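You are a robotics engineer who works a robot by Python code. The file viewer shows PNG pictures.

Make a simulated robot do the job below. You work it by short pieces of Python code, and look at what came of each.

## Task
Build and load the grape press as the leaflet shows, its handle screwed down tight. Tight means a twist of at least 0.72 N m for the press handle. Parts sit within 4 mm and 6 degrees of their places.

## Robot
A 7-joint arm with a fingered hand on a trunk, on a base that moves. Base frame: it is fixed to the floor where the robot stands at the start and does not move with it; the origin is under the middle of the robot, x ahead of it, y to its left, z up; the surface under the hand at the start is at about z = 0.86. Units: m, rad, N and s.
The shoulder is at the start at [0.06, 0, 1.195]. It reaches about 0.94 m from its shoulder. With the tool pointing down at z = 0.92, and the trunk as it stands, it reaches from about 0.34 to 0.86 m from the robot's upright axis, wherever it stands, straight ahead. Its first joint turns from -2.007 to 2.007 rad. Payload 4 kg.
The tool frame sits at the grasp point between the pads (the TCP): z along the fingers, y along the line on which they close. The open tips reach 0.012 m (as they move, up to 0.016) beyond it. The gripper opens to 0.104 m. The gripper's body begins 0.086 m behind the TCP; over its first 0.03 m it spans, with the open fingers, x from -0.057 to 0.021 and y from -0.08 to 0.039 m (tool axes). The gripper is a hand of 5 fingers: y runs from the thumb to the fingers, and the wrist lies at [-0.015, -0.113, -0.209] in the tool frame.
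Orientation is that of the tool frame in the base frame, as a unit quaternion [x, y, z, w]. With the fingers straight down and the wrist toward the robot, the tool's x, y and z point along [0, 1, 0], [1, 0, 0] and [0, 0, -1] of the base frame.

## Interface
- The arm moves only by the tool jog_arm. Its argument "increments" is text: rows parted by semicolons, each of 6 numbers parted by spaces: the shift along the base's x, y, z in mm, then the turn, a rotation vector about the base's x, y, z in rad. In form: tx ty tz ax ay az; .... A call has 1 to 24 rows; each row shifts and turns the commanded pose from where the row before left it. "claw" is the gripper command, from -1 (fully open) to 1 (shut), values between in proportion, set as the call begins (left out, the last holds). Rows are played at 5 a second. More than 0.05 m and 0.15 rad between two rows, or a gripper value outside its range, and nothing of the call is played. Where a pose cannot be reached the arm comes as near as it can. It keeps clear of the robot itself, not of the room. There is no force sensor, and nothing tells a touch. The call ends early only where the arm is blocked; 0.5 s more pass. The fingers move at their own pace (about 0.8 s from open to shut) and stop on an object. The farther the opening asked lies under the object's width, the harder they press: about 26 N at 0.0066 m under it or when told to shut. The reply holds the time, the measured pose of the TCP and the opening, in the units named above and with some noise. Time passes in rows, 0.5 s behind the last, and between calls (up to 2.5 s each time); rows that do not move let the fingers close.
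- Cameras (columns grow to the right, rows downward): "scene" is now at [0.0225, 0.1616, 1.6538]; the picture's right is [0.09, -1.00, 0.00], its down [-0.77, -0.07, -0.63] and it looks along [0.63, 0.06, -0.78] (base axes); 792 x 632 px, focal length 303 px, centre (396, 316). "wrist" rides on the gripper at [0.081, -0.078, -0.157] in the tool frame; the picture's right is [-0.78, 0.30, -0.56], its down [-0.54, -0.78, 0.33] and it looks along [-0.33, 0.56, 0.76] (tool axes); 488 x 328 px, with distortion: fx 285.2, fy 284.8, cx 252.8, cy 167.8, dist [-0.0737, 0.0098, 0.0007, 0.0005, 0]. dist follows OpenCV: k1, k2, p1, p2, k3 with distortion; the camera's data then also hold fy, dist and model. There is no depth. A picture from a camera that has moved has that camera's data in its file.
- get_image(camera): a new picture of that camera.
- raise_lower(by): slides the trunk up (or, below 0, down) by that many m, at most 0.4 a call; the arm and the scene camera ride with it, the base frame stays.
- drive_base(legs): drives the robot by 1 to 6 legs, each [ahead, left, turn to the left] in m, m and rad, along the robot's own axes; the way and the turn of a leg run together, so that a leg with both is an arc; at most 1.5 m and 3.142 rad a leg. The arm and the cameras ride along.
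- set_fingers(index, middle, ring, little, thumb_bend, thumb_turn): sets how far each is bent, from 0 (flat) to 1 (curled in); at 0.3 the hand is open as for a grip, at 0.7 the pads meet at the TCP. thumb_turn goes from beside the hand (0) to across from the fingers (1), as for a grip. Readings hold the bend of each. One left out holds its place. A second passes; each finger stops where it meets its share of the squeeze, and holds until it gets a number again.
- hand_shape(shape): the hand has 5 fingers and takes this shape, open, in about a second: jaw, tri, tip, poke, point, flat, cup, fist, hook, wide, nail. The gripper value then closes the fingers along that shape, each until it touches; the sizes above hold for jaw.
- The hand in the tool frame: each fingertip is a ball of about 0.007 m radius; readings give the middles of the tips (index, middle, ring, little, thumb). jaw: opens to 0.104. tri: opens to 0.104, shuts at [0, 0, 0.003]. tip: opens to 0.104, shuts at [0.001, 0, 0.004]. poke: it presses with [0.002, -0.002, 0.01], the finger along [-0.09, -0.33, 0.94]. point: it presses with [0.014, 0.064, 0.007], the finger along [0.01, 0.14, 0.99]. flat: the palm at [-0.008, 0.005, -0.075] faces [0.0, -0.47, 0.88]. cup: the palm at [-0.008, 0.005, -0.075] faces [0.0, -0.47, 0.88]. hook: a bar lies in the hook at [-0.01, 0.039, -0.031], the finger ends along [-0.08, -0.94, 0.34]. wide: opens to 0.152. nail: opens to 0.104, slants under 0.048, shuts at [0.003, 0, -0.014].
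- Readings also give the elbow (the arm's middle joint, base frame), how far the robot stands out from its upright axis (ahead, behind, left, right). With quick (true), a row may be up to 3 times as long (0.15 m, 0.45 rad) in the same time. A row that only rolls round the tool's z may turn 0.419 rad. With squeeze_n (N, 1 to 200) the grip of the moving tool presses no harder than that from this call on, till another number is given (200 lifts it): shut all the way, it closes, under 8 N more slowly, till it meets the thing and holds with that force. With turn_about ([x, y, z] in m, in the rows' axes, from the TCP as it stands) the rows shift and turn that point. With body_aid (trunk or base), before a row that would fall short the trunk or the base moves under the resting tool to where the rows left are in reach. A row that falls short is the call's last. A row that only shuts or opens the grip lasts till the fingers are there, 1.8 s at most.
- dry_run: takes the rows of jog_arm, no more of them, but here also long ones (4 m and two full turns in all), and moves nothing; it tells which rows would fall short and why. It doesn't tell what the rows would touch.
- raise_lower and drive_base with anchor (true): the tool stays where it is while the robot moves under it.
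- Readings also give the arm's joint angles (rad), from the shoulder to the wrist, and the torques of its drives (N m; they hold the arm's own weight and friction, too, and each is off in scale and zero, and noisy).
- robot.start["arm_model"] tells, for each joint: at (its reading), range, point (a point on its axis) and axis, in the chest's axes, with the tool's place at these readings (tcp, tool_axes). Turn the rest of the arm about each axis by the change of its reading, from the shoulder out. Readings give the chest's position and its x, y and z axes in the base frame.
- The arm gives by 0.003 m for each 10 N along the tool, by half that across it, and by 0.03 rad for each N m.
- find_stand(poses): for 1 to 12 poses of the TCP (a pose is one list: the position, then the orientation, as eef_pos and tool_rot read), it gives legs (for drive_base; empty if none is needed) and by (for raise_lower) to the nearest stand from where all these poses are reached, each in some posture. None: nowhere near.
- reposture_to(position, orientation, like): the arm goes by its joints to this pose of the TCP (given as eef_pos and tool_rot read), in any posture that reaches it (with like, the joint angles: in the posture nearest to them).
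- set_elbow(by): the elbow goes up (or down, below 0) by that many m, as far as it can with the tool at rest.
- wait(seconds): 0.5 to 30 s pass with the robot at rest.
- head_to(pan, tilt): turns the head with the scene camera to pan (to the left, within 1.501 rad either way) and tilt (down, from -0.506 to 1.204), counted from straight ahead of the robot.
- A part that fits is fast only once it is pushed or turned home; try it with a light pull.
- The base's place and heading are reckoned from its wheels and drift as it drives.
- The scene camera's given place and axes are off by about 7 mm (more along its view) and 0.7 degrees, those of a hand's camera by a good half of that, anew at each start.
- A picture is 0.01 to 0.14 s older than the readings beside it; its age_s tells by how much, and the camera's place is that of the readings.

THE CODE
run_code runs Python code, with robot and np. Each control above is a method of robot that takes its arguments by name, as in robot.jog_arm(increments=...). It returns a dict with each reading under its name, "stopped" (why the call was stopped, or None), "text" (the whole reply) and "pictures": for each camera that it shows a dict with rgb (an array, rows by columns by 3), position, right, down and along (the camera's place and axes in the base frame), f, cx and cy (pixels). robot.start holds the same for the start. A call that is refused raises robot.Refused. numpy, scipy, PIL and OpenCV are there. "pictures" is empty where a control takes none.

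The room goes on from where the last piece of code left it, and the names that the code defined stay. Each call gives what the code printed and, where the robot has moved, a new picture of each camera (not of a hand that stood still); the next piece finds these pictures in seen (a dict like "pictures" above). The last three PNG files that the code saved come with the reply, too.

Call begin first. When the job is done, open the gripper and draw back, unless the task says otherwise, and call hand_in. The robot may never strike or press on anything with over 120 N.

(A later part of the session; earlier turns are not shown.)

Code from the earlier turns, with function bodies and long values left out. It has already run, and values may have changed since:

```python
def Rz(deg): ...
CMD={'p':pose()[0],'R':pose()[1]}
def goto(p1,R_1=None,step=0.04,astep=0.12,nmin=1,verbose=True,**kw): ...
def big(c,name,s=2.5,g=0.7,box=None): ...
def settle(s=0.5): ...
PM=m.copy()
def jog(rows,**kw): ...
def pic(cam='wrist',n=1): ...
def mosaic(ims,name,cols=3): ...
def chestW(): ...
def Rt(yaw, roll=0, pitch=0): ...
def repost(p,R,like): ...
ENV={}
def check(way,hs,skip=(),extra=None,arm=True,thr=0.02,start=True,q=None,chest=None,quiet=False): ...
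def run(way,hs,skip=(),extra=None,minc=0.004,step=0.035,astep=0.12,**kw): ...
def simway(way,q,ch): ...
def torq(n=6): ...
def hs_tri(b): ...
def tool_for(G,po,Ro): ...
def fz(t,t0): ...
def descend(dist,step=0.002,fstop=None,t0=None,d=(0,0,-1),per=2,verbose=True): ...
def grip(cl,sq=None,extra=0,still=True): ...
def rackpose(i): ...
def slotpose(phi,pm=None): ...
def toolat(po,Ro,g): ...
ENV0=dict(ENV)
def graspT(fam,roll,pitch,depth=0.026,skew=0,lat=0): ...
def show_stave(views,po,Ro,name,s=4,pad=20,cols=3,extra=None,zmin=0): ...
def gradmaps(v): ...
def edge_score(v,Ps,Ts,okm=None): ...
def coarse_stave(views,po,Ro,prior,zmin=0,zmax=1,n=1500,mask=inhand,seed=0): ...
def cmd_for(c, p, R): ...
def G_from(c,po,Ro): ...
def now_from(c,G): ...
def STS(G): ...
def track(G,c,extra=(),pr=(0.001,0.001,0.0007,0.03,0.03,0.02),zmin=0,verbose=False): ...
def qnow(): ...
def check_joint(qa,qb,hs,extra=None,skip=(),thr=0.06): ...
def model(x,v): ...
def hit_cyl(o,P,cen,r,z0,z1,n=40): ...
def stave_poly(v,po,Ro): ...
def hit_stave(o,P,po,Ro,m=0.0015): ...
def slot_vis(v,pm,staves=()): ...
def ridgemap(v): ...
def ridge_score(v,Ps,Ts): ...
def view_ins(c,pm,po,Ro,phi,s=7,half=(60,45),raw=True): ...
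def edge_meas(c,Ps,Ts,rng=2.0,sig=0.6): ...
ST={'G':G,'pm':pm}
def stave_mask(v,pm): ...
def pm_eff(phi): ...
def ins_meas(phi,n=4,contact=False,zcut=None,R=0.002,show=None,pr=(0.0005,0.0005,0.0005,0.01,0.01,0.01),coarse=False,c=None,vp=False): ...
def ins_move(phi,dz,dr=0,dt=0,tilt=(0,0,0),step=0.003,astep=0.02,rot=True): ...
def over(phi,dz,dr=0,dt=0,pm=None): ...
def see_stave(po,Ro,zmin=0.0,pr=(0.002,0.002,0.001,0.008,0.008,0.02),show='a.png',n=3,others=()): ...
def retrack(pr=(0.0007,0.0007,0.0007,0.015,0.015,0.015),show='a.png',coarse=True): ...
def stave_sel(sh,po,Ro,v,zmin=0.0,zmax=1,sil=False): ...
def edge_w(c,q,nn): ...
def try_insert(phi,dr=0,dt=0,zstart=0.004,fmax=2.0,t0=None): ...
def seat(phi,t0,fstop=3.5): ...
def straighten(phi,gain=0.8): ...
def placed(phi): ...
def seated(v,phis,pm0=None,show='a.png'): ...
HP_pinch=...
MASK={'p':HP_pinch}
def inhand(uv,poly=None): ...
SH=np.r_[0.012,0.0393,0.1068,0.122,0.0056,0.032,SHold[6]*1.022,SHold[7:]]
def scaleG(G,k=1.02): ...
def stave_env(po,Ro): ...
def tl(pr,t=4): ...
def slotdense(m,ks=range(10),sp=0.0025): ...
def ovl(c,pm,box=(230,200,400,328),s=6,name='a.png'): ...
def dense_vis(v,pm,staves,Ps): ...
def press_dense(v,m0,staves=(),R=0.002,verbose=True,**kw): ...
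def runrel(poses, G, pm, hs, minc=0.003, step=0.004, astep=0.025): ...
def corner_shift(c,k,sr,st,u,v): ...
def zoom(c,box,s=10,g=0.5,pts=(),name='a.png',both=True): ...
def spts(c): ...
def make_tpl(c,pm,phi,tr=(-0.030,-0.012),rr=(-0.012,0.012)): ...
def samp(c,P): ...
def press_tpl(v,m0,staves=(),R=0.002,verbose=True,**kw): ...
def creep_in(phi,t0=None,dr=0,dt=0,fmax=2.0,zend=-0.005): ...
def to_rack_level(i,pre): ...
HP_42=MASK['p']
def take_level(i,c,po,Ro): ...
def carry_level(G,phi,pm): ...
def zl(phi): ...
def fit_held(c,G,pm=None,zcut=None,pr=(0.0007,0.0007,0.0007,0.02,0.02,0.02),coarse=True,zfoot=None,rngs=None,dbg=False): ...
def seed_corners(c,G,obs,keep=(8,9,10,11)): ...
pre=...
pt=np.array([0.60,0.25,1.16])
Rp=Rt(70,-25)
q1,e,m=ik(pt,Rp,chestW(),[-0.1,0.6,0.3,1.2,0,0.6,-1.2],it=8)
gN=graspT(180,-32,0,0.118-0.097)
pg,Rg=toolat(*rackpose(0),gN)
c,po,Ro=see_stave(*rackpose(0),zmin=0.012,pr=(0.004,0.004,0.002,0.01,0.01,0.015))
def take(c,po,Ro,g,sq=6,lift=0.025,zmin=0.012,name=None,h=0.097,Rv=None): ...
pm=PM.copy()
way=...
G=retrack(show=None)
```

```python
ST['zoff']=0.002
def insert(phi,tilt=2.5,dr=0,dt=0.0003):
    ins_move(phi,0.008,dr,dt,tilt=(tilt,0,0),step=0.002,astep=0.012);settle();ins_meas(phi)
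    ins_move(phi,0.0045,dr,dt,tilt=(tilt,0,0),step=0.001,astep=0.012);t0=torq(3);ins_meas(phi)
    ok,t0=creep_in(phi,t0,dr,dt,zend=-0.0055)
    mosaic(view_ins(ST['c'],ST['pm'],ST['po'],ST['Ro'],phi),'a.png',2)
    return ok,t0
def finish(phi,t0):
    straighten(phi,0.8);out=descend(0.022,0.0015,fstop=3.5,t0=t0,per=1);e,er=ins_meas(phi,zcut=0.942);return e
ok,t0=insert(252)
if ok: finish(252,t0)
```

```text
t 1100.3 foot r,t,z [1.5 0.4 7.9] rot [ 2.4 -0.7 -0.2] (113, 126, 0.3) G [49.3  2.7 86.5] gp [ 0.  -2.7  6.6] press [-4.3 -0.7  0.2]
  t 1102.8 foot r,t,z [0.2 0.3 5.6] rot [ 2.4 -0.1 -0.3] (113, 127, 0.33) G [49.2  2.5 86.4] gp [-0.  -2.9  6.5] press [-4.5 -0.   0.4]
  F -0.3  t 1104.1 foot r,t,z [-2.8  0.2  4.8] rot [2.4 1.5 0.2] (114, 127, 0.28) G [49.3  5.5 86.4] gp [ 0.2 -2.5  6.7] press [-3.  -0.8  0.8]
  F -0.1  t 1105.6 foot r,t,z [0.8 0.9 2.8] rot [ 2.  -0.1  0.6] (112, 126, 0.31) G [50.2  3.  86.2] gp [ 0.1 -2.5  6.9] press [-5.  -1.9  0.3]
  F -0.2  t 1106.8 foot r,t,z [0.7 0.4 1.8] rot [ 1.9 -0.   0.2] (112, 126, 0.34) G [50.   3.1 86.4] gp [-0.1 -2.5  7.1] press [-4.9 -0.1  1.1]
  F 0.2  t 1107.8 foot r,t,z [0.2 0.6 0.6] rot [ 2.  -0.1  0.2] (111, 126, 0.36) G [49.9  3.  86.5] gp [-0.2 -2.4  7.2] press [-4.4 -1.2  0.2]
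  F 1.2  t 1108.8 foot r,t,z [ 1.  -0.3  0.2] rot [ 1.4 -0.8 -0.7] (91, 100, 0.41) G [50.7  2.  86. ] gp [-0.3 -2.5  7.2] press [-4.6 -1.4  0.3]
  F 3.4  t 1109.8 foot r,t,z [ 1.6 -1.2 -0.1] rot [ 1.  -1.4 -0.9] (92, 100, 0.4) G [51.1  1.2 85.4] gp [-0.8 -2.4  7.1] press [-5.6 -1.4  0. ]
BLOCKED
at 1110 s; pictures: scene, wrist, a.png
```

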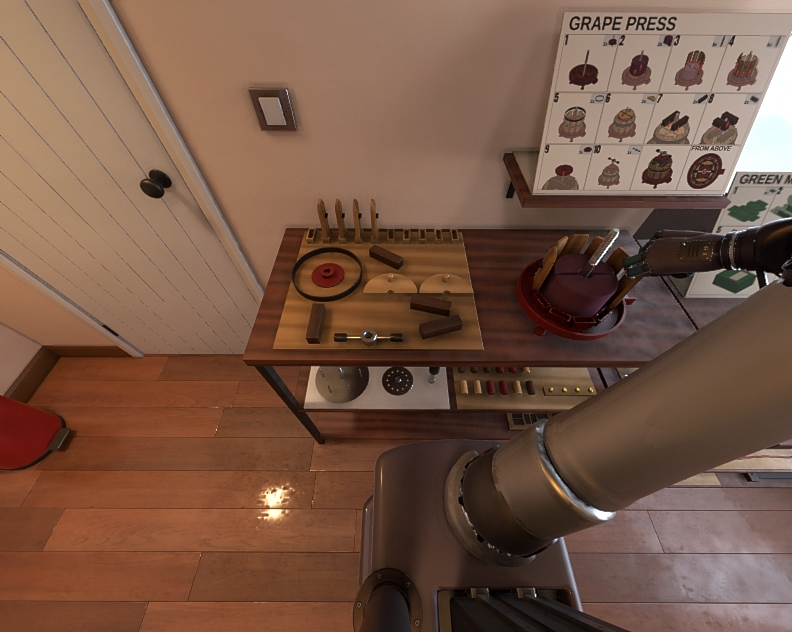

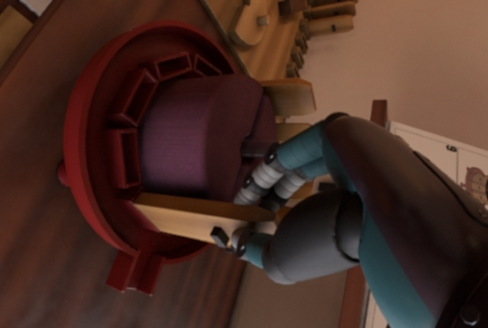

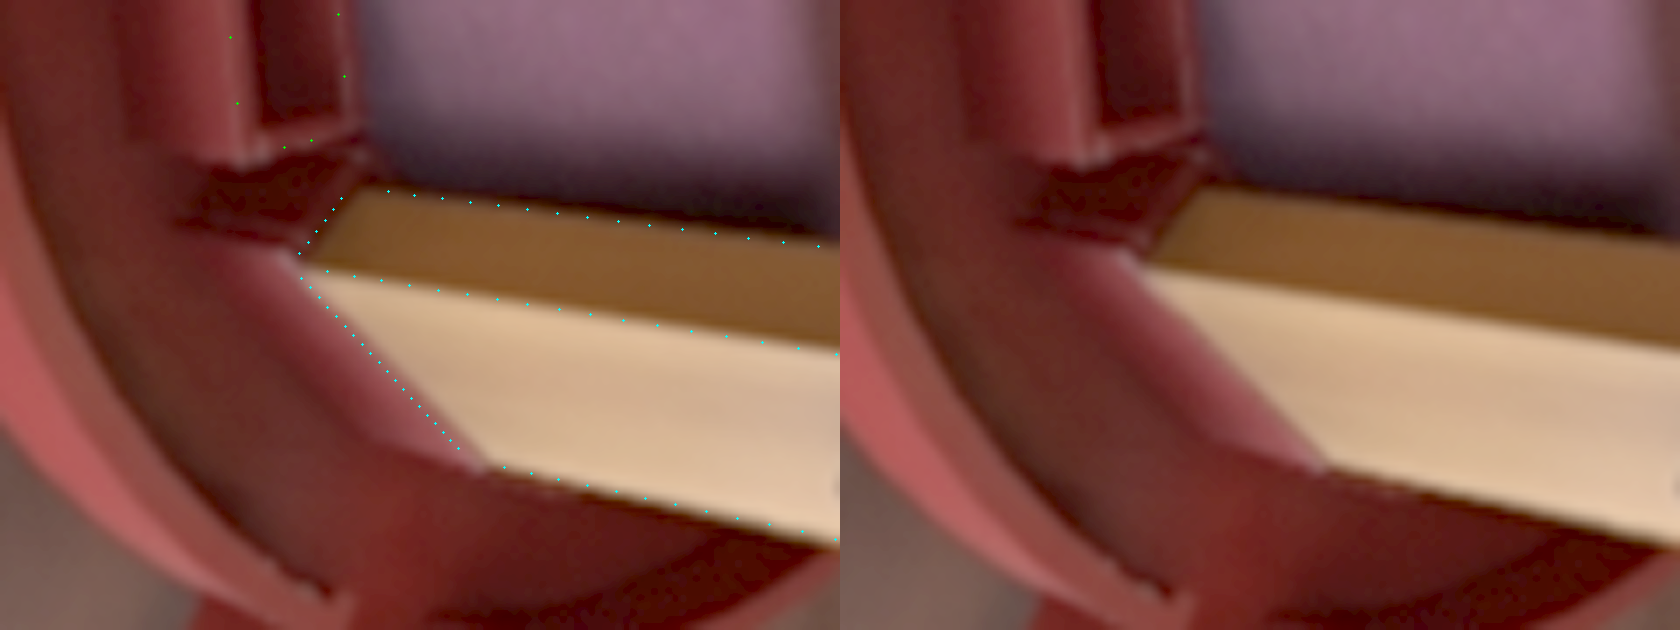

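```python
goto(CMD['p']+[0,0,0.005],step=0.001,verbose=False);settle();ins_meas(252,coarse=True)
ins_move(252,0.004,-0.0009,0.0003,tilt=(2.5,0,0),step=0.001,astep=0.012);t0=torq(3);ins_meas(252)
ok,t0=creep_in(252,t0,-0.0009,0.0003,zend=-0.0055)
mosaic(view_ins(ST['c'],ST['pm'],ST['po'],ST['Ro'],252),'a.png',2)
if ok: finish(252,t0)
```

```text
t 1111.7 foot r,t,z [-1.7  0.5  2.6] rot [ 1.9  0.4 -2.1] (113, 127, 0.42) G [49.6  4.2 86.7] gp [-0.4 -2.2  7.4] press [-5.  -1.6  0.4]
  t 1114.4 foot r,t,z [0.1 2.8 4.1] rot [ 3.7 -0.1  1.1] (117, 127, 0.44) G [47.9  4.  87.8] gp [-0.6 -2.5  7.5] press [-3.8 -2.1  0.4]
  F 0.4  t 1115.7 foot r,t,z [ 2.  -0.9  2.5] rot [ 2.9 -1.7  1.8] (114, 127, 0.44) G [49.6  1.8 87.1] gp [-0.3 -2.3  7.6] press [-5.2 -2.4 -0.2]
  F 0.3  t 1116.8 foot r,t,z [ 0.5 -0.6  2.2] rot [ 2.9 -1.8  2.1] (114, 128, 0.36) G [49.7  1.9 87.1] gp [-0.4 -2.1  7.7] press [-4.2 -1.7  0.8]
  F 0.2  t 1118.1 foot r,t,z [-1.6  0.5 -0. ] rot [ 2.7 -1.8  2.4] (113, 127, 0.3) G [50.   1.8 87.1] gp [-0.3 -2.2  7.8] press [-5.3 -0.8 -0.3]
  F 2.5  t 1119.4 foot r,t,z [-0.  -1.5  0.6] rot [ 2.4 -2.2  2.6] (90, 101, 0.32) G [50.3  1.3 86.7] gp [-0.6 -2.2  7.7] press [-5.  -1.6  0. ]
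BLOCKED
at 1119 s; pictures: scene, wrist, a.png
```

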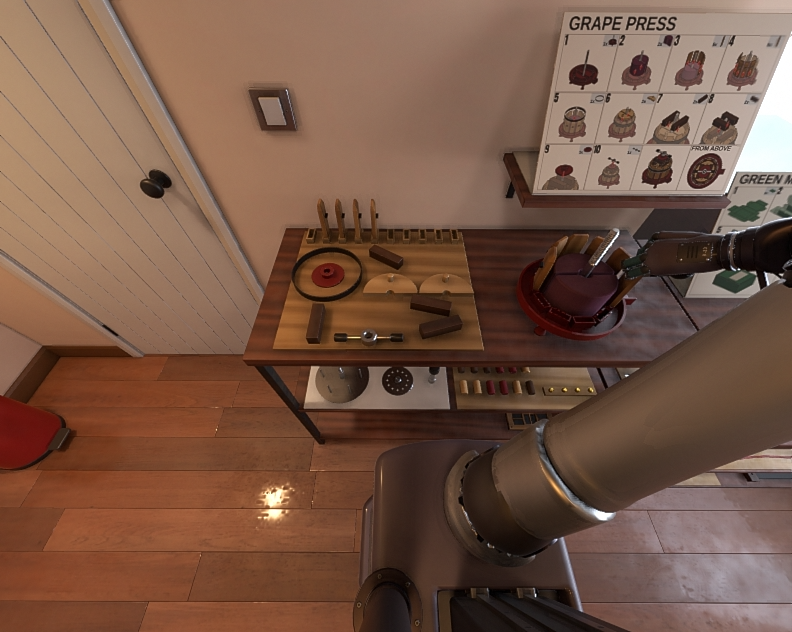

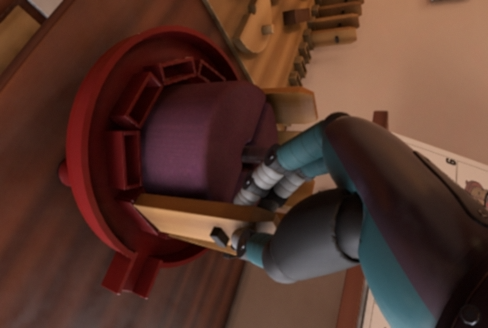

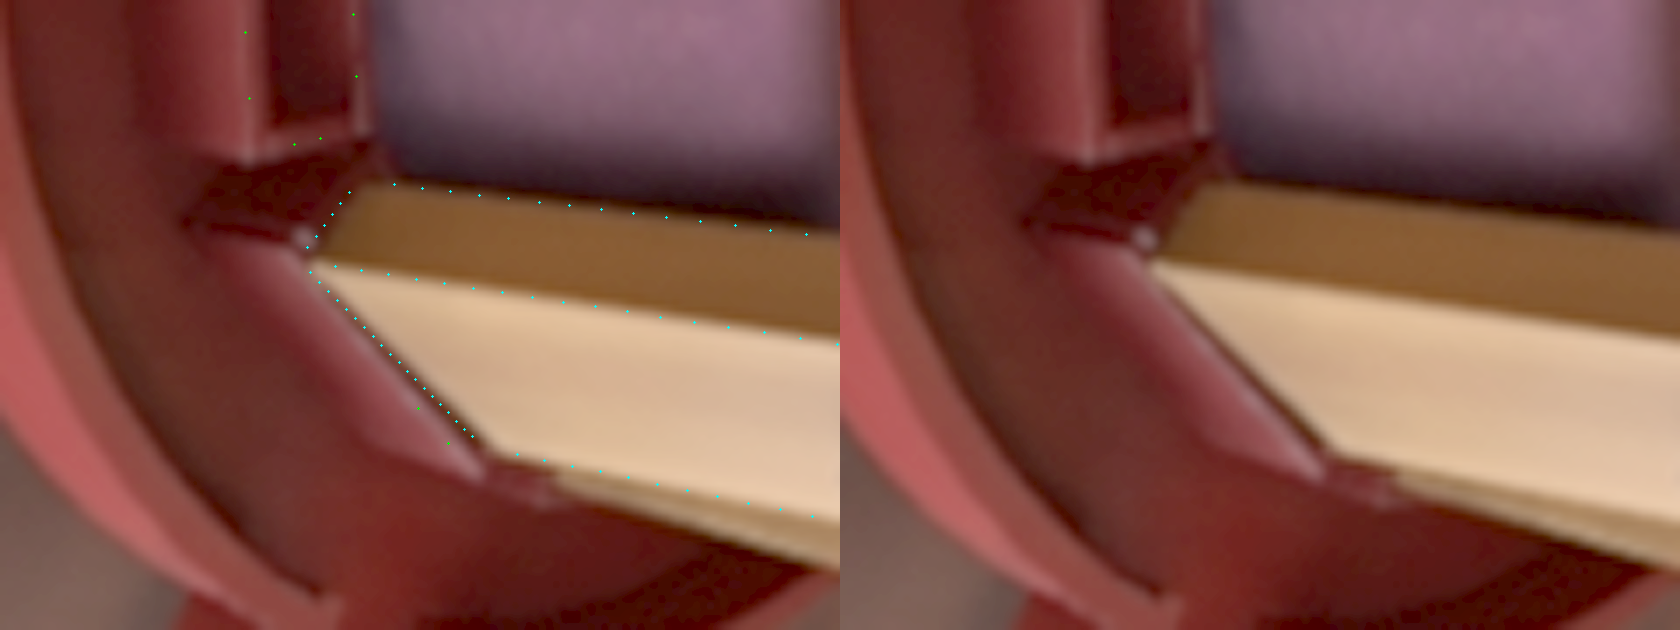

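```python
def quick(phi,t0,dr=-0.0006,dt=0.0003,tilt=2.5,tries=5):
    for k in range(tries):
        e,er=ins_meas(phi,n=3)
        for j in range(4):
            good=abs(e[0]-dr)<0.0006 and abs(e[1]-dt)<0.001 and abs(er[2])<1.0 and 0.001<e[2]<0.004
            if good: break
            ins_move(phi,0.0025,dr,dt,tilt=(tilt,er[1]*0.5,0),step=0.0015,astep=0.015);e,er=ins_meas(phi,n=3)
        Rs=slotpose(phi)[1];cor=Rs.apply([dr-e[0],dt-e[1],0])*0.7
        jog([np.r_[cor*1000+[0,0,-0.8],0,0,0]]+[np.r_[0,0,-(e[2]*1000+1.2)/3,0,0,0]]*3);f=fz(torq(1),t0);print('  F %.1f'%f)
        if f<1.5:
            jog([np.r_[0,0,-0.8,0,0,0]]*2);f=fz(torq(1),t0);print('  F %.1f'%f)
        if f<1.5:
            jog([np.r_[0,0,-0.8,0,0,0]]*2);f=fz(torq(1),t0);print('  F %.1f'%f)
        e,er=ins_meas(phi,n=3,zcut=ST['pm'][2]+0.004)
        if f<2.0 and e[2]<-0.003: return True
        jog([np.r_[0,0,1.3,0,0,0]]*3)
    return False
jog([np.r_[0,0,1.0,0,0,0]]*3)
ok=quick(252,t0,tries=3)
mosaic(view_ins(ST['c'],ST['pm'],ST['po'],ST['Ro'],252),'a.png',2)
if ok: finish(252,t0)
```

```text
t 1120.3 foot r,t,z [-1.  -1.2  1.2] rot [ 2.4 -1.3  2.4] (115, 127, 0.3) G [50.3  2.6 86.8] gp [-0.3 -2.2  7.7] press [-4.6 -1.5  0.4]
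  t 1121.5 foot r,t,z [-3.8  0.5  3. ] rot [ 2.3  1.1 -0.5] (113, 127, 0.31) G [50.3  5.1 86.9] gp [-0.  -1.9  7.7] press [-4.8 -1.6  0.1]
  t 1122.3 foot r,t,z [-0.4  0.6  2.9] rot [ 2.9  0.8 -0.4] (112, 126, 0.34) G [49.8  5.2 86.9] gp [-0.1 -2.2  7.6] press [-3.3 -0.8  0.7]
  F 4.2
  t 1123.6 foot r,t,z [-0.9  0.4 -0.4] rot [ 2.4  0.4 -0.3] (87, 100, 0.41) G [50.1  4.6 86.2] gp [-0.6 -2.3  7.4] press [-4.9 -1.1 -0.2]
  t 1124.5 foot r,t,z [-0.8  0.1  1. ] rot [ 3.   0.8 -0.7] (110, 124, 0.34) G [49.6  5.3 86.9] gp [-0.2 -2.3  7.5] press [-4.4 -1.4  0.1]
  F 3.2
  t 1125.9 foot r,t,z [ 0.9 -0.2  0.6] rot [ 2.7 -0.2  0.2] (87, 100, 0.36) G [49.7  3.8 86.3] gp [-0.8 -2.3  7.2] press [-3.6 -2.   0.4]
  t 1127.1 foot r,t,z [ 0.9 -0.3  3.2] rot [2.3 0.3 0.1] (112, 125, 0.35) G [50.3  4.8 86.3] gp [-0.4 -2.1  7.5] press [-3.3 -0.8  0.4]
  t 1128.0 foot r,t,z [-1.7  0.7  1.3] rot [ 2.7 -0.1  0.3] (111, 124, 0.26) G [50.7  4.9 86.4] gp [-0.2 -1.9  7.7] press [-4.2 -2.3 -0.1]
  t 1128.6 foot r,t,z [-1.4 -0.3  2.7] rot [ 2.5  0.3 -0.1] (111, 126, 0.3) G [50.7  4.9 86.6] gp [-0.2 -1.8  7.9] press [-4.9 -1.1 -0.7]
  t 1129.2 foot r,t,z [-0.2  1.2  3. ] rot [ 2.6  0.  -0.4] (112, 126, 0.32) G [50.5  4.9 86.6] gp [-0.4 -1.9  7.9] press [-3.9 -1.1  0. ]
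  F 4.9
  t 1130.7 foot r,t,z [-0.1  0.7  0.7] rot [ 1.9 -0.2 -0.1] (86, 100, 0.34) G [50.9  4.9 85.6] gp [-1.1 -1.9  7.6] press [-4.8 -1.3 -0. ]
at 1132 s; pictures: scene, wrist, a.png
```

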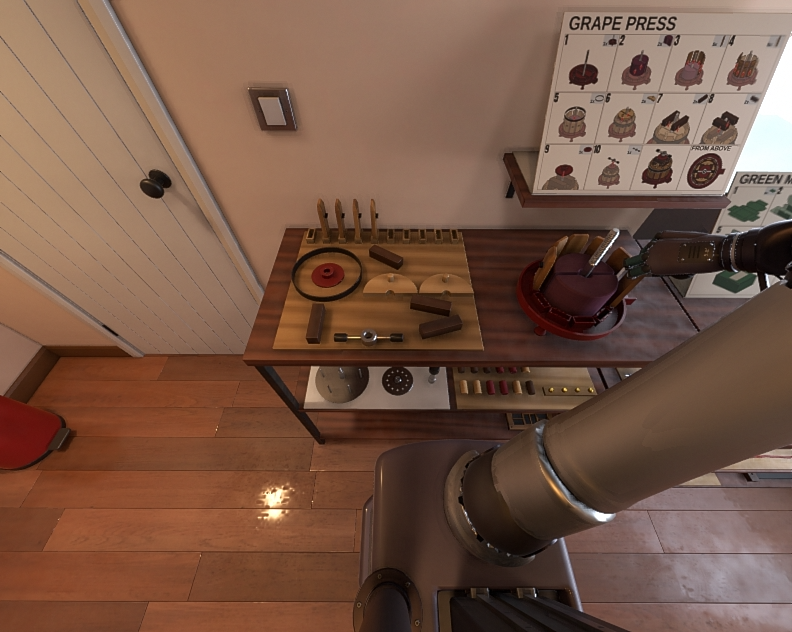

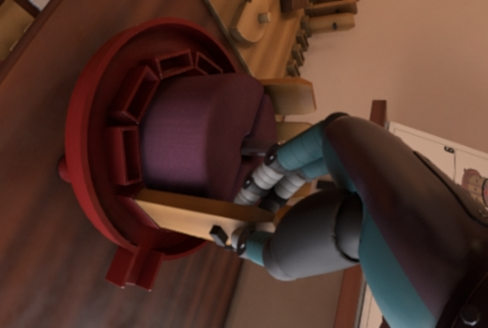

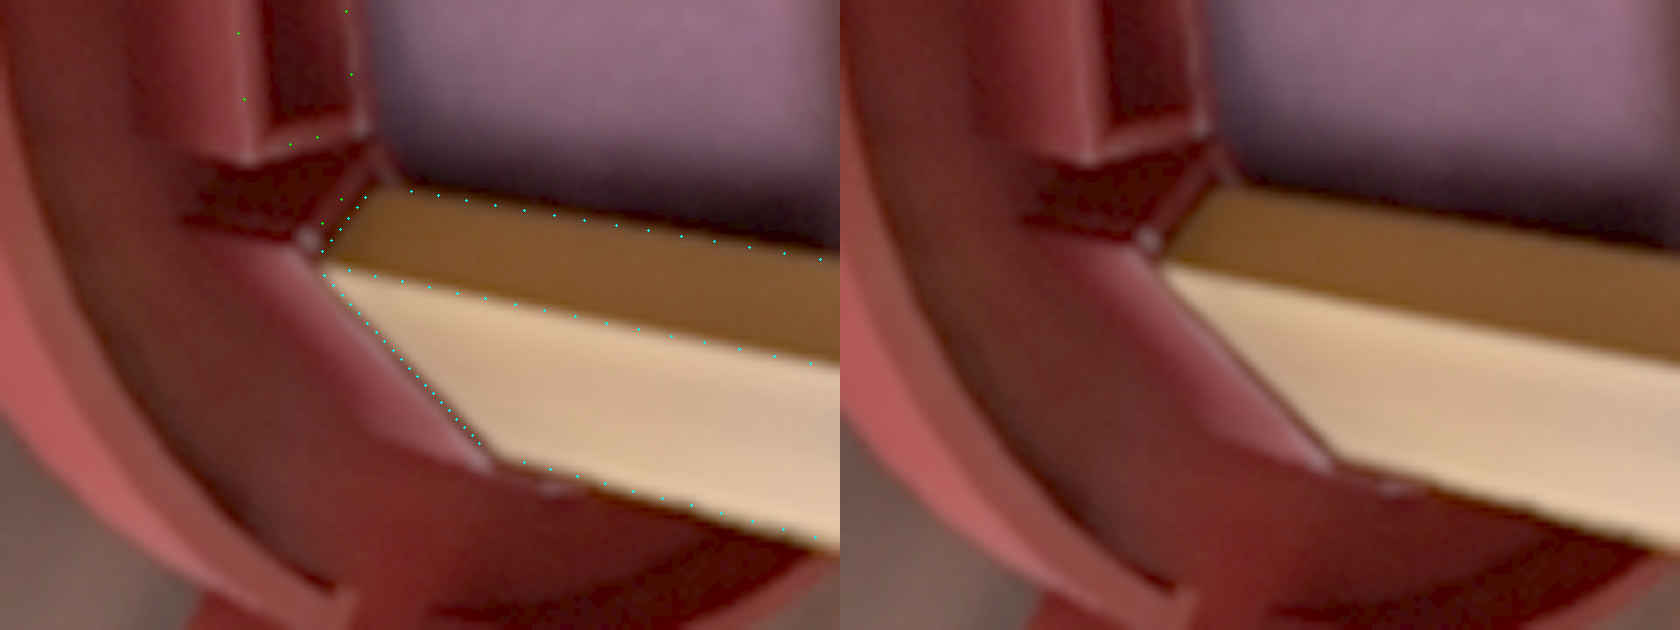

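```python
ok=quick(252,t0,dr=-0.0018,tries=2)
mosaic(view_ins(ST['c'],ST['pm'],ST['po'],ST['Ro'],252),'a.png',2)
if ok: finish(252,t0)
```

```text
t 1131.6 foot r,t,z [-0.3  0.5 -0.2] rot [ 2.3  0.3 -0.8] (109, 123, 0.3) G [50.7  5.4 86.3] gp [-0.5 -1.9  7.8] press [-4.8 -1.6  0.6]
  t 1132.4 foot r,t,z [-1.4 -0.4  3.4] rot [2.  0.  0.8] (112, 124, 0.28) G [51.1  5.2 86.2] gp [-0.2 -1.8  7.8] press [-5.4 -1.7 -1.2]
  F 2.8
  t 1133.8 foot r,t,z [-1.8 -1.9  0.3] rot [ 1.6 -0.2  1.1] (89, 100, 0.32) G [51.7  4.7 85.6] gp [-0.5 -1.8  7.7] press [-4.  -1.5 -0.3]
  t 1134.7 foot r,t,z [-1.8 -0.3  3. ] rot [2.  0.1 0.9] (114, 126, 0.3) G [51.2  5.2 86.1] gp [-0.3 -1.7  7.8] press [-4.1 -0.7  0.6]
  F 3.8
  t 1136.3 foot r,t,z [-1.  -0.3 -0.1] rot [ 1.4 -0.9  1.2] (88, 99, 0.35) G [51.8  3.5 85.2] gp [-0.9 -1.8  7.5] press [-4.6 -1.3  0.7]
at 1137 s; pictures: scene, wrist, a.png
```

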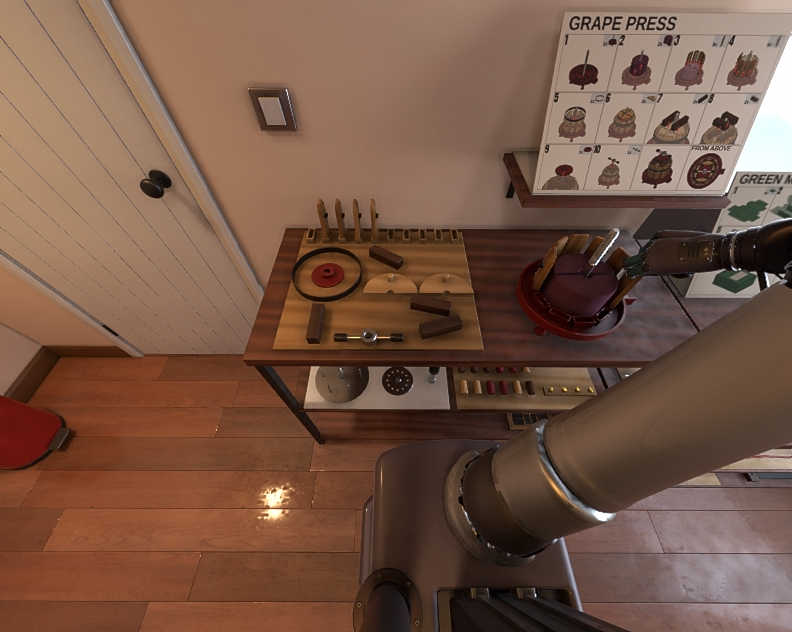

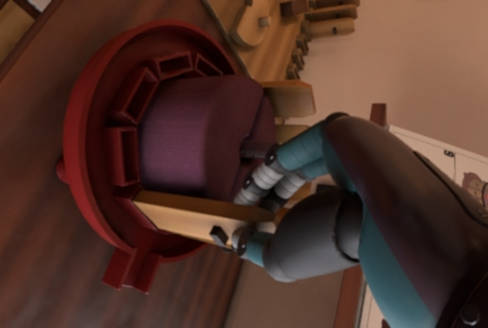

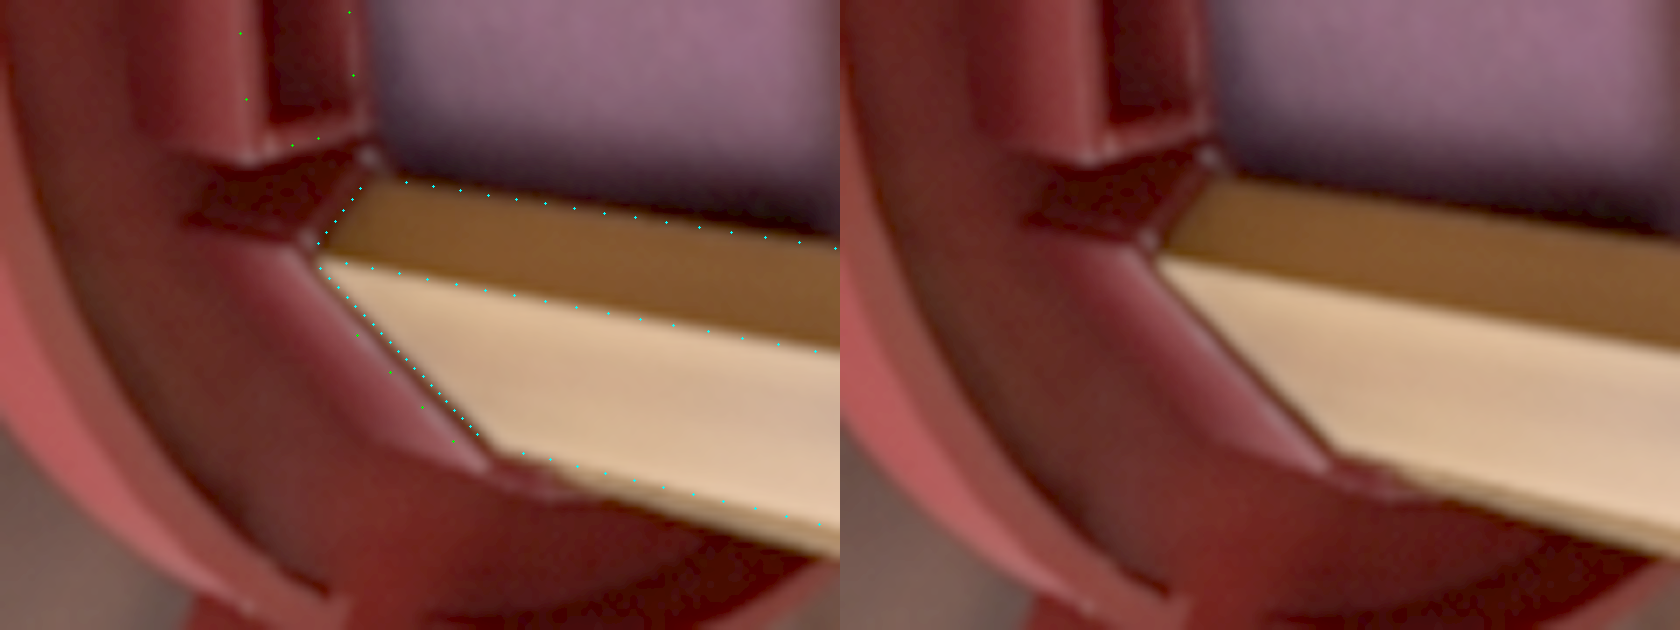

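```python
def corner_in(phi,t0,dr,tilt=5,dt=0.002):
    e,er=ins_meas(phi,n=3)
    for j in range(4):
        if abs(e[0]-dr)<0.0005 and abs(e[1]-dt)<0.0012 and abs(er[2])<1.0 and 0.0025<e[2]<0.005 and abs(er[0]-tilt)<1.2: break
        ins_move(phi,0.0038,dr,dt,tilt=(tilt,er[1]*0.5,0),step=0.0015,astep=0.015);e,er=ins_meas(phi,n=3)
    Rs=slotpose(phi)[1];cor=Rs.apply([dr-e[0],0,0])*0.7
    jog([np.r_[cor*1000+[0,0,-0.7],0,0,0]]+[np.r_[0,0,-0.7,0,0,0]]*2);z=e[2]-0.0021
    while z>-0.006:
        jog([np.r_[0,0,-0.9,0,0,0]]);z-=0.0009;f=fz(torq(1),t0)
        if f>1.2: break
    print('  contact at cmd z %.1f F %.1f'%(z*1000,f));return ins_meas(phi,n=3,zcut=ST['pm'][2]+0.004),z,f
(e,er),z,f=corner_in(252,t0,-0.002)
mosaic(view_ins(ST['c'],ST['pm'],ST['po'],ST['Ro'],252,s=10,half=(40,32)),'a.png',2)
```

```text
t 1137.3 foot r,t,z [-0.   0.1  1.7] rot [ 2.  -0.8  0.4] (113, 126, 0.35) G [51.   3.7 86.1] gp [-0.6 -1.9  7.8] press [-4.7 -1.9  0.5]
  t 1138.4 foot r,t,z [-1.2  1.4  5.2] rot [ 4.6 -0.7  0.2] (111, 126, 0.34) G [51.7  3.4 85.9] gp [-0.5 -1.8  7.8] press [-3.9 -0.4 -0.7]
  t 1139.2 foot r,t,z [-2.5  3.3  3.2] rot [ 5.2 -0.4  0.3] (112, 127, 0.32) G [51.8  3.4 85.8] gp [-0.5 -1.7  7.9] press [-4.1 -0.8 -0.8]
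  t 1140.0 foot r,t,z [-1.3  1.9  4. ] rot [ 5.3 -0.5 -0.4] (112, 127, 0.37) G [51.7  3.4 85.9] gp [-0.5 -1.7  7.9] press [-4.5 -1.5 -0.2]
  t 1140.6 foot r,t,z [-2.3  2.1  4. ] rot [ 4.9 -0.1  0.1] (113, 127, 0.31) G [51.9  3.3 85.8] gp [-0.5 -1.7  8. ] press [-3.4 -0.5 -0.5]
  contact at cmd z -6.2 F 0.3
  t 1149.9 foot r,t,z [-2.4  0.7 -6.9] rot [ 4.  -0.4  0.1] (91, 98, 0.43) G [53.2  2.7 85.1] gp [-0.5 -1.8  8. ] press [-4.5 -1.  -0.3]
at 1150 s; pictures: scene, wrist, a.png
```

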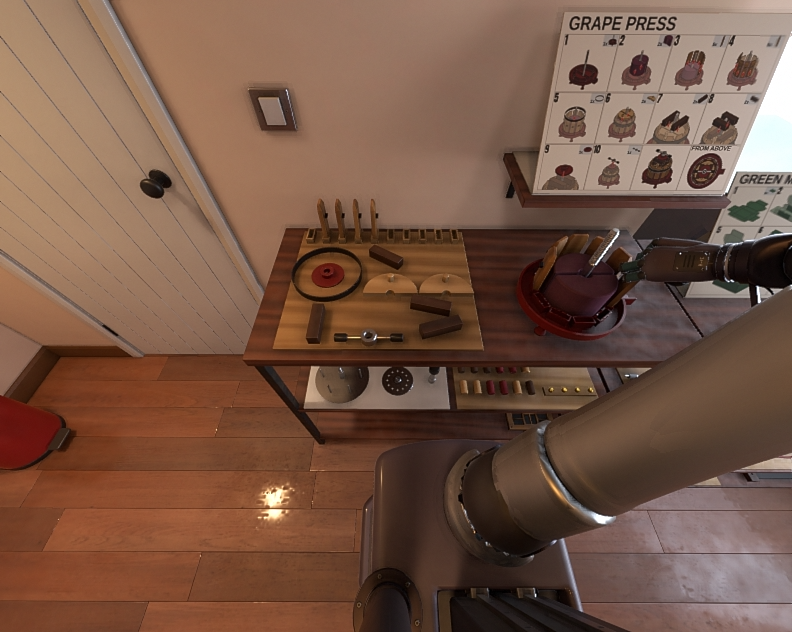

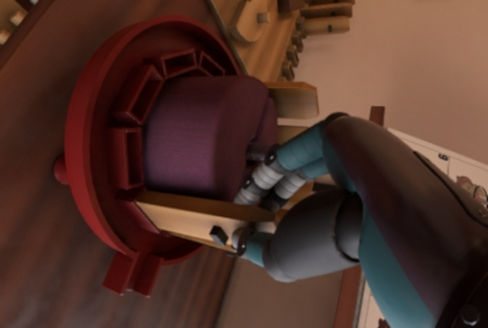

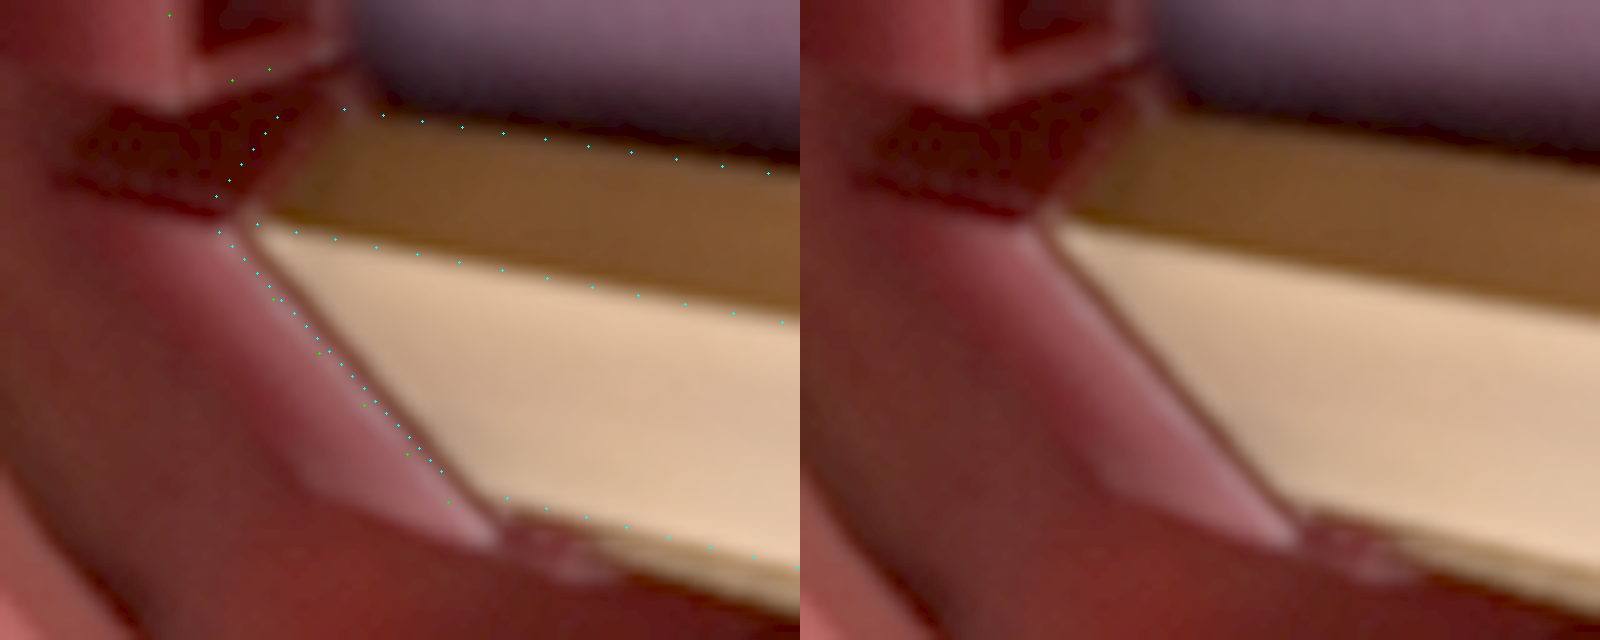

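```python
e=finish(252,t0)
assert e[2]<-0.019
def release_near(phi):
    grip(0.55);placed(phi);MASK['p']=HP_42
    Rs=slotpose(phi)[1];p0=CMD['p'].copy()
    goto(p0+Rs.apply([0,-0.016,0.028]),step=0.003,verbose=False);settle();v=pic('wrist',3);big(v,'b.png',2.5,0.6)
    goto(p0+Rs.apply([0.012,-0.03,0.065]),step=0.006,verbose=False)
def to_rack_near(i,roll,pre):
    g=graspT(180,roll,0,0.118-0.097);pg,Rg=toolat(rackpose(i)[0]+NOFF,rackpose(i)[1],g)
    way=pre+[(np.array([0.54,0.10,1.11]),Rt(75,-28)),(pg+[-0.04,0,0.08],Rg)]
    print(*simway([(CMD['p'],CMD['R'])]+way,qnow(),chestW())[0],sep='\n')
    run(way,hs_tri(0.6),step=0.022,astep=0.09,claw=0.42)
    run([(pg+[0,0,0.05],Rg)],hs_tri(0.58),step=0.006);settle();MASK['p']=HP_42
    return g,see_stave(rackpose(i)[0]+NOFF,rackpose(i)[1],zmin=0.012,pr=(0.003,0.003,0.002,0.01,0.01,0.015))
release_near(252);NOFF=np.array([-0.005,-0.0015,-0.002])
gN,(c,po,Ro)=to_rack_near(1,-30,[(np.array([0.39,-0.29,1.10]),Rt(66,-30)),(np.array([0.41,-0.15,1.11]),Rt(66,-30))])
```

```text
descent (mm,F,dz): [(1.5, -0.5, np.float64(1.2)), (3.0, 0.3, np.float64(2.6)), (4.5, -0.3, np.float64(1.3)), (6.0, 0.1, np.float64(0.8)), (7.5, 0.1, np.float64(0.5)), (9.0, 0.4, np.float64(0.1)), (10.5, 0.5, np.float64(1.5)), (12.0, 0.8, np.float64(1.9)), (13.5, 0.4, np.float64(2.2)), (15.0, 0.3, np.float64(2.5)), (16.5, 2.3, np.float64(3.7)), (18.0, 4.5, np.float64(4.8))]
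  t 1157.5 foot r,t,z [ -2.3  -0.2 -22.4] rot [ 0.3 -0.3 -0.4] (74, 86, 0.31) G [53.9  2.6 84.3] gp [-0.5 -1.7  7.8] press [-3.4 -1.5 -0.7]
grip w 0.0237 [0.61, 0.61, 0.95, 0.96, 0.62, 1.0] [[8.7, 19.2, 3.5], [-7.2, 19.9, 3.1], [-26.2, -7.8, -55.9], [-35.1, -9.2, -61.8], [0.2, -19.3, 3.4]]
[0] amp 0.9 mg 0.27 q6min 1.39 e 0.000 q [ 1.2   0.22  0.16  1.64  0.79  1.39 -2.56]
[1] amp 1.1 mg 0.23 q6min 1.24 e 0.000 q [ 1.07 -0.08  0.27  1.93  0.87  1.24 -2.41]
[2] amp 1.0 mg 0.21 q6min 0.75 e 0.000 q [ 0.66  0.11  0.74  1.75  0.6   0.75 -1.74]
[3] amp 2.3 mg 0.46 q6min 0.63 e 0.000 q [-0.17  0.88  0.55  0.85  0.01  0.78 -1.36]
clearance: {} ik err 0.0000 margin 0.21 minq6 0.64 q [-0.18  0.87  0.51  0.85  0.05  0.78 -1.38]
 cmd [0.7118 0.3485 1.057 ] err mm [-0.  -0.6  0.3] deg [-0.2 -0.1 -0.4] w 0.0281 q [-0.17  0.86  0.55  0.86  0.01  0.78 -1.36]
clearance: {} ik err 0.0000 margin 0.61 minq6 0.78 q [-0.2   1.03  0.55  0.65 -0.02  0.84 -1.41]
 cmd [0.7518 0.3485 1.027 ] err mm [0.9 0.  0.1] deg [-0.1 -0.  -0.3] w 0.0281 q [-0.2   1.02  0.54  0.66 -0.01  0.84 -1.4 ]
  stave shift [ 0.  -0.3 -0.6] rot [ 0.8  1.  -0.5] (112, 120, 0.41)
at 1177 s; pictures: scene, wrist, b.png, a.png
```

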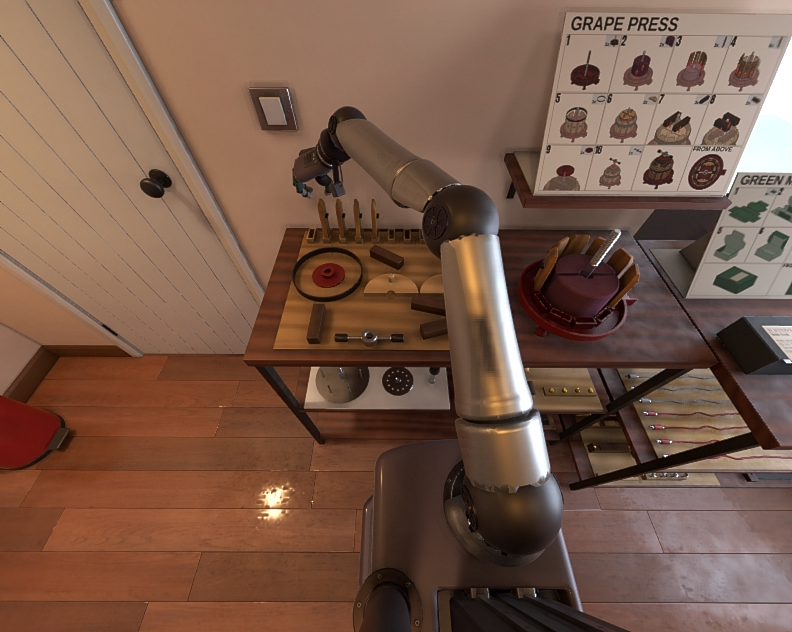

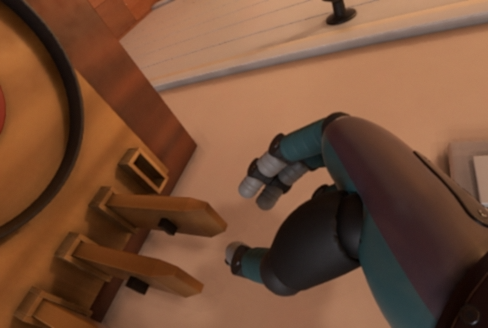

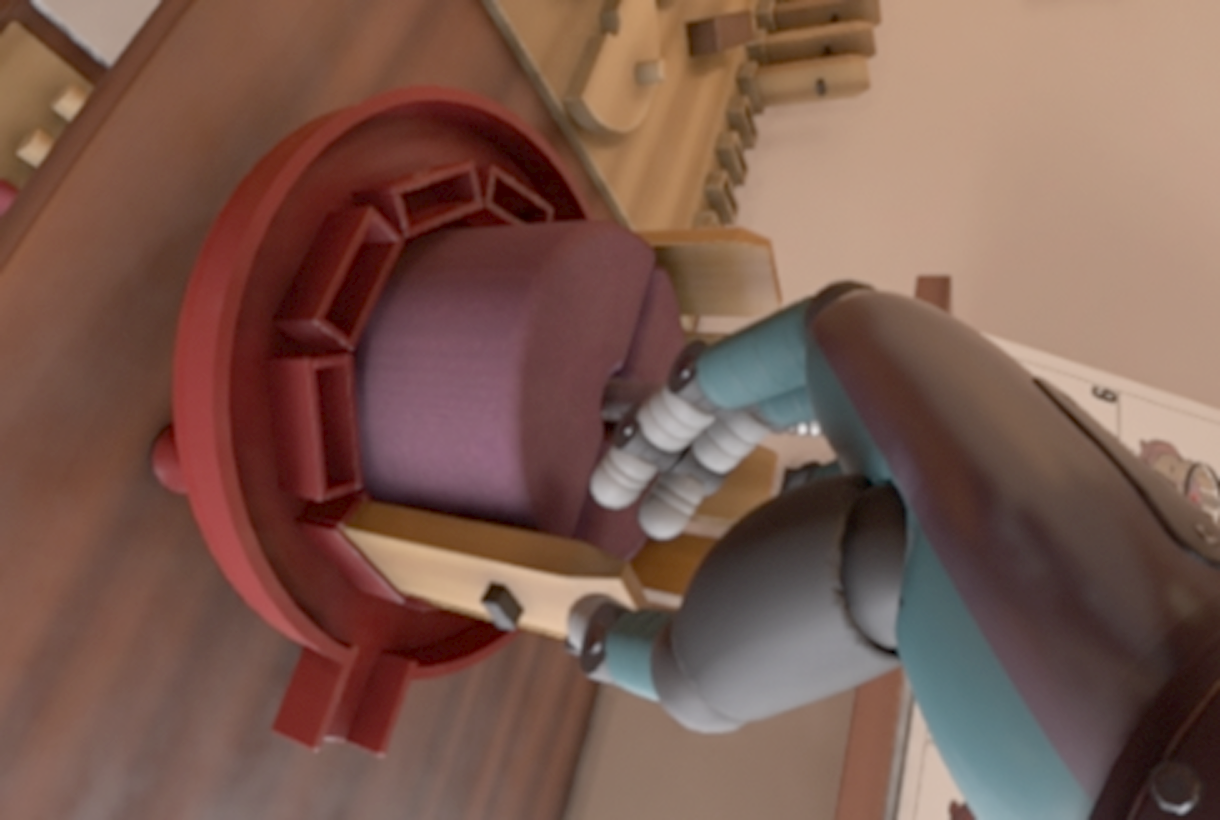

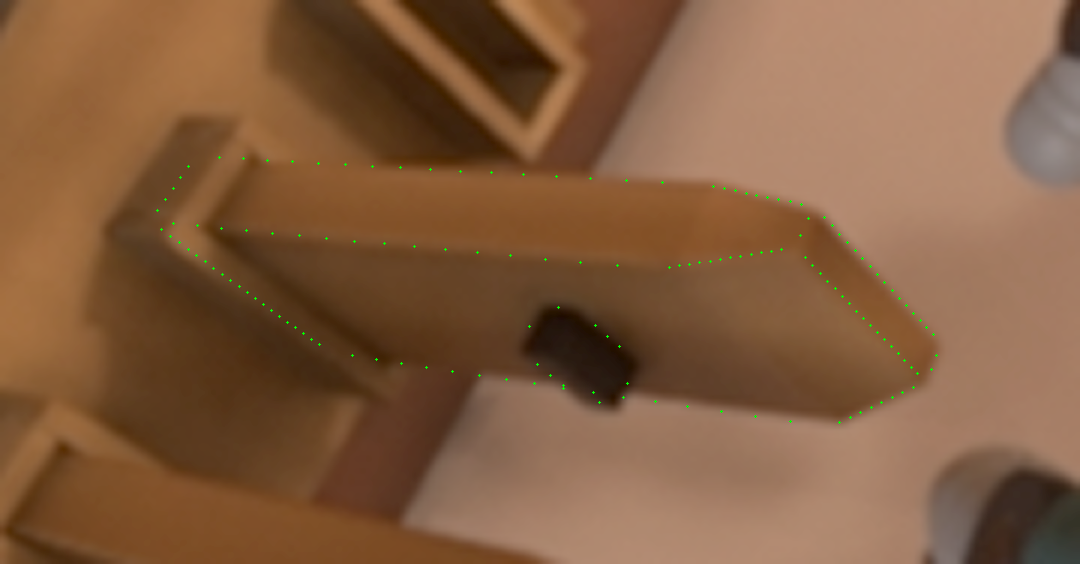

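```python
G=take(c,po,Ro,gN,name='rack1',Rv=rackpose(1)[1])
def carry_near(G,phi,mid):
    pm=ST['pm']
    run([(CMD['p']+[-0.01,0,0.012],CMD['R'])],hs_tri(0.66),step=0.004)
    way=[(CMD['p']+[-0.07,0,0.02],CMD['R'])]+[tool_for(G,np.array(p),Rz(y)) for p,y in mid]
    w2=[tool_for(G,*over(phi-14,0.025,0.016,0,pm)),tool_for(G,*tl(over(phi,0.015,0.004,-0.004,pm),3))]
    print(*simway([(CMD['p'],CMD['R'])]+way+w2,qnow(),chestW())[0],sep='\n')
    assert check(way+w2,hs_tri(0.66),extra=STS(G),quiet=True)>0.003
    run(way,hs_tri(0.66),extra=STS(G),step=0.016,astep=0.07)
    run(w2,hs_tri(0.66),extra=STS(G),step=0.007,astep=0.04);settle()
    G=retrack(show=None);e,er=ins_meas(phi,R=0.006,show='a.png',vp=True)
carry_near(G,216,[([0.53,0.10,1.0],-100),([0.41,-0.15,1.0],-125),([0.385,-0.26,0.99],-140)])
```

```text
stave shift [-1.1 -0.5 -0.1] rot [ 0.1 -0.2  0.2] (92, 100, 0.38)
  grasp pt in tool [ 1.  -1.   3.6]
grip w 0.0178 [0.62, 0.62, 0.95, 0.96, 0.63, 1.0] [[8.4, 17.3, 4.0], [-9.5, 15.8, 3.4], [-26.2, -7.8, -55.9], [-36.2, -7.9, -62.0], [0.0, -16.2, 2.8]]
grip w 0.0083 [0.67, 0.67, 1.0, 1.0, 0.66, 1.0] [[8.6, 10.7, 4.0], [-8.9, 9.8, 3.0], [-24.8, -5.5, -64.3], [-37.4, -5.6, -71.2], [-0.6, -12.2, 3.0]]
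  F -0.3
  t 1189.6 G [47.3  1.1 89.4] gp [ 0.3 -2.3  8. ] rot vs grasp [-0.9  1.1 -2.6] (122, 131, 0.34) w 0.0081
clearance: {'rack2': (18, 'thumb', 0)} ik err 0.0000 margin 0.69 minq6 0.76 q [-0.17  0.99  0.56  0.78 -0.01  0.76 -1.41]
 cmd [0.7391 0.348  1.0129] err mm [ 0.4 -1.   0.6] deg [-0.2 -0.1 -0.3] w 0.0081 q [-0.17  0.98  0.55  0.79 -0.    0.75 -1.41]
[0] amp 3.1 mg 0.80 q6min 0.62 e 0.000 q [-0.11  0.77  0.58  1.13  0.03  0.62 -1.36]
[1] amp 1.8 mg 0.42 q6min 0.58 e 0.000 q [ 0.82  0.11  0.9   1.79  0.63  0.79 -1.91]
[2] amp 0.9 mg 0.13 q6min 0.81 e 0.000 q [ 1.22 -0.17  0.43  2.    0.89  1.12 -2.31]
[3] amp 0.3 mg 0.16 q6min 1.02 e 0.000 q [ 1.32 -0.04  0.35  1.93  0.84  1.02 -2.27]
[4] amp 0.6 mg 0.29 q6min 0.69 e 0.000 q [ 1.29  0.05  0.38  1.93  0.78  0.69 -2.01]
[5] amp 0.5 mg 0.39 q6min 0.71 e 0.000 q [ 1.32  0.15  0.38  1.88  0.86  0.8  -2.33]
clearance: {'parts': (8, 'held', 0)} ik err 0.0000 margin 0.15 minq6 0.58 q [ 0.9  -0.04 -0.06  1.93  0.82  1.01 -2.26]
 cmd [ 0.3844 -0.2555  1.091 ] err mm [ 0.5 -0.1  1.4] deg [-0.   0.   0.1] w 0.0088 q [ 1.21 -0.04  0.24  1.93  0.83  1.02 -2.27]
clearance: {'mash': (11, 'held', 1), 'pan': (13, 'held', 1), 'st252': (18, 'held', 1)} ik err 0.0000 margin 0.28 minq6 0.69 q [ 1.09  0.14  0.13  1.88  0.91  0.82 -2.36]
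 cmd [ 0.4139 -0.3147  1.0517] err mm [0.2 1.2 0.7] deg [ 0.1 -0.4 -0.3] w 0.0088 q [ 1.29  0.14  0.35  1.88  0.88  0.8  -2.34]
  t 1207.1 G [47.9 -2.7 88.9] gp [-0.3 -2.8  8.2] rot vs grasp [-1.7 -0.9 -4.5] (119, 129, 0.47) w 0.0088
  press shift mm [-3.7  1.  -0.7] yaw -0.12 n 45 / 48 med 0.21
  t 1207.1 foot r,t,z [ 6.8 -1.9 14.4] rot [ 2.3 -1.9 -2.8] (117, 129, 0.44) G [47.9 -2.8 88.8] gp [-0.5 -2.7  8.2] press [-3.7  1.  -0.7]
at 1207 s; pictures: scene, wrist, a.png
```

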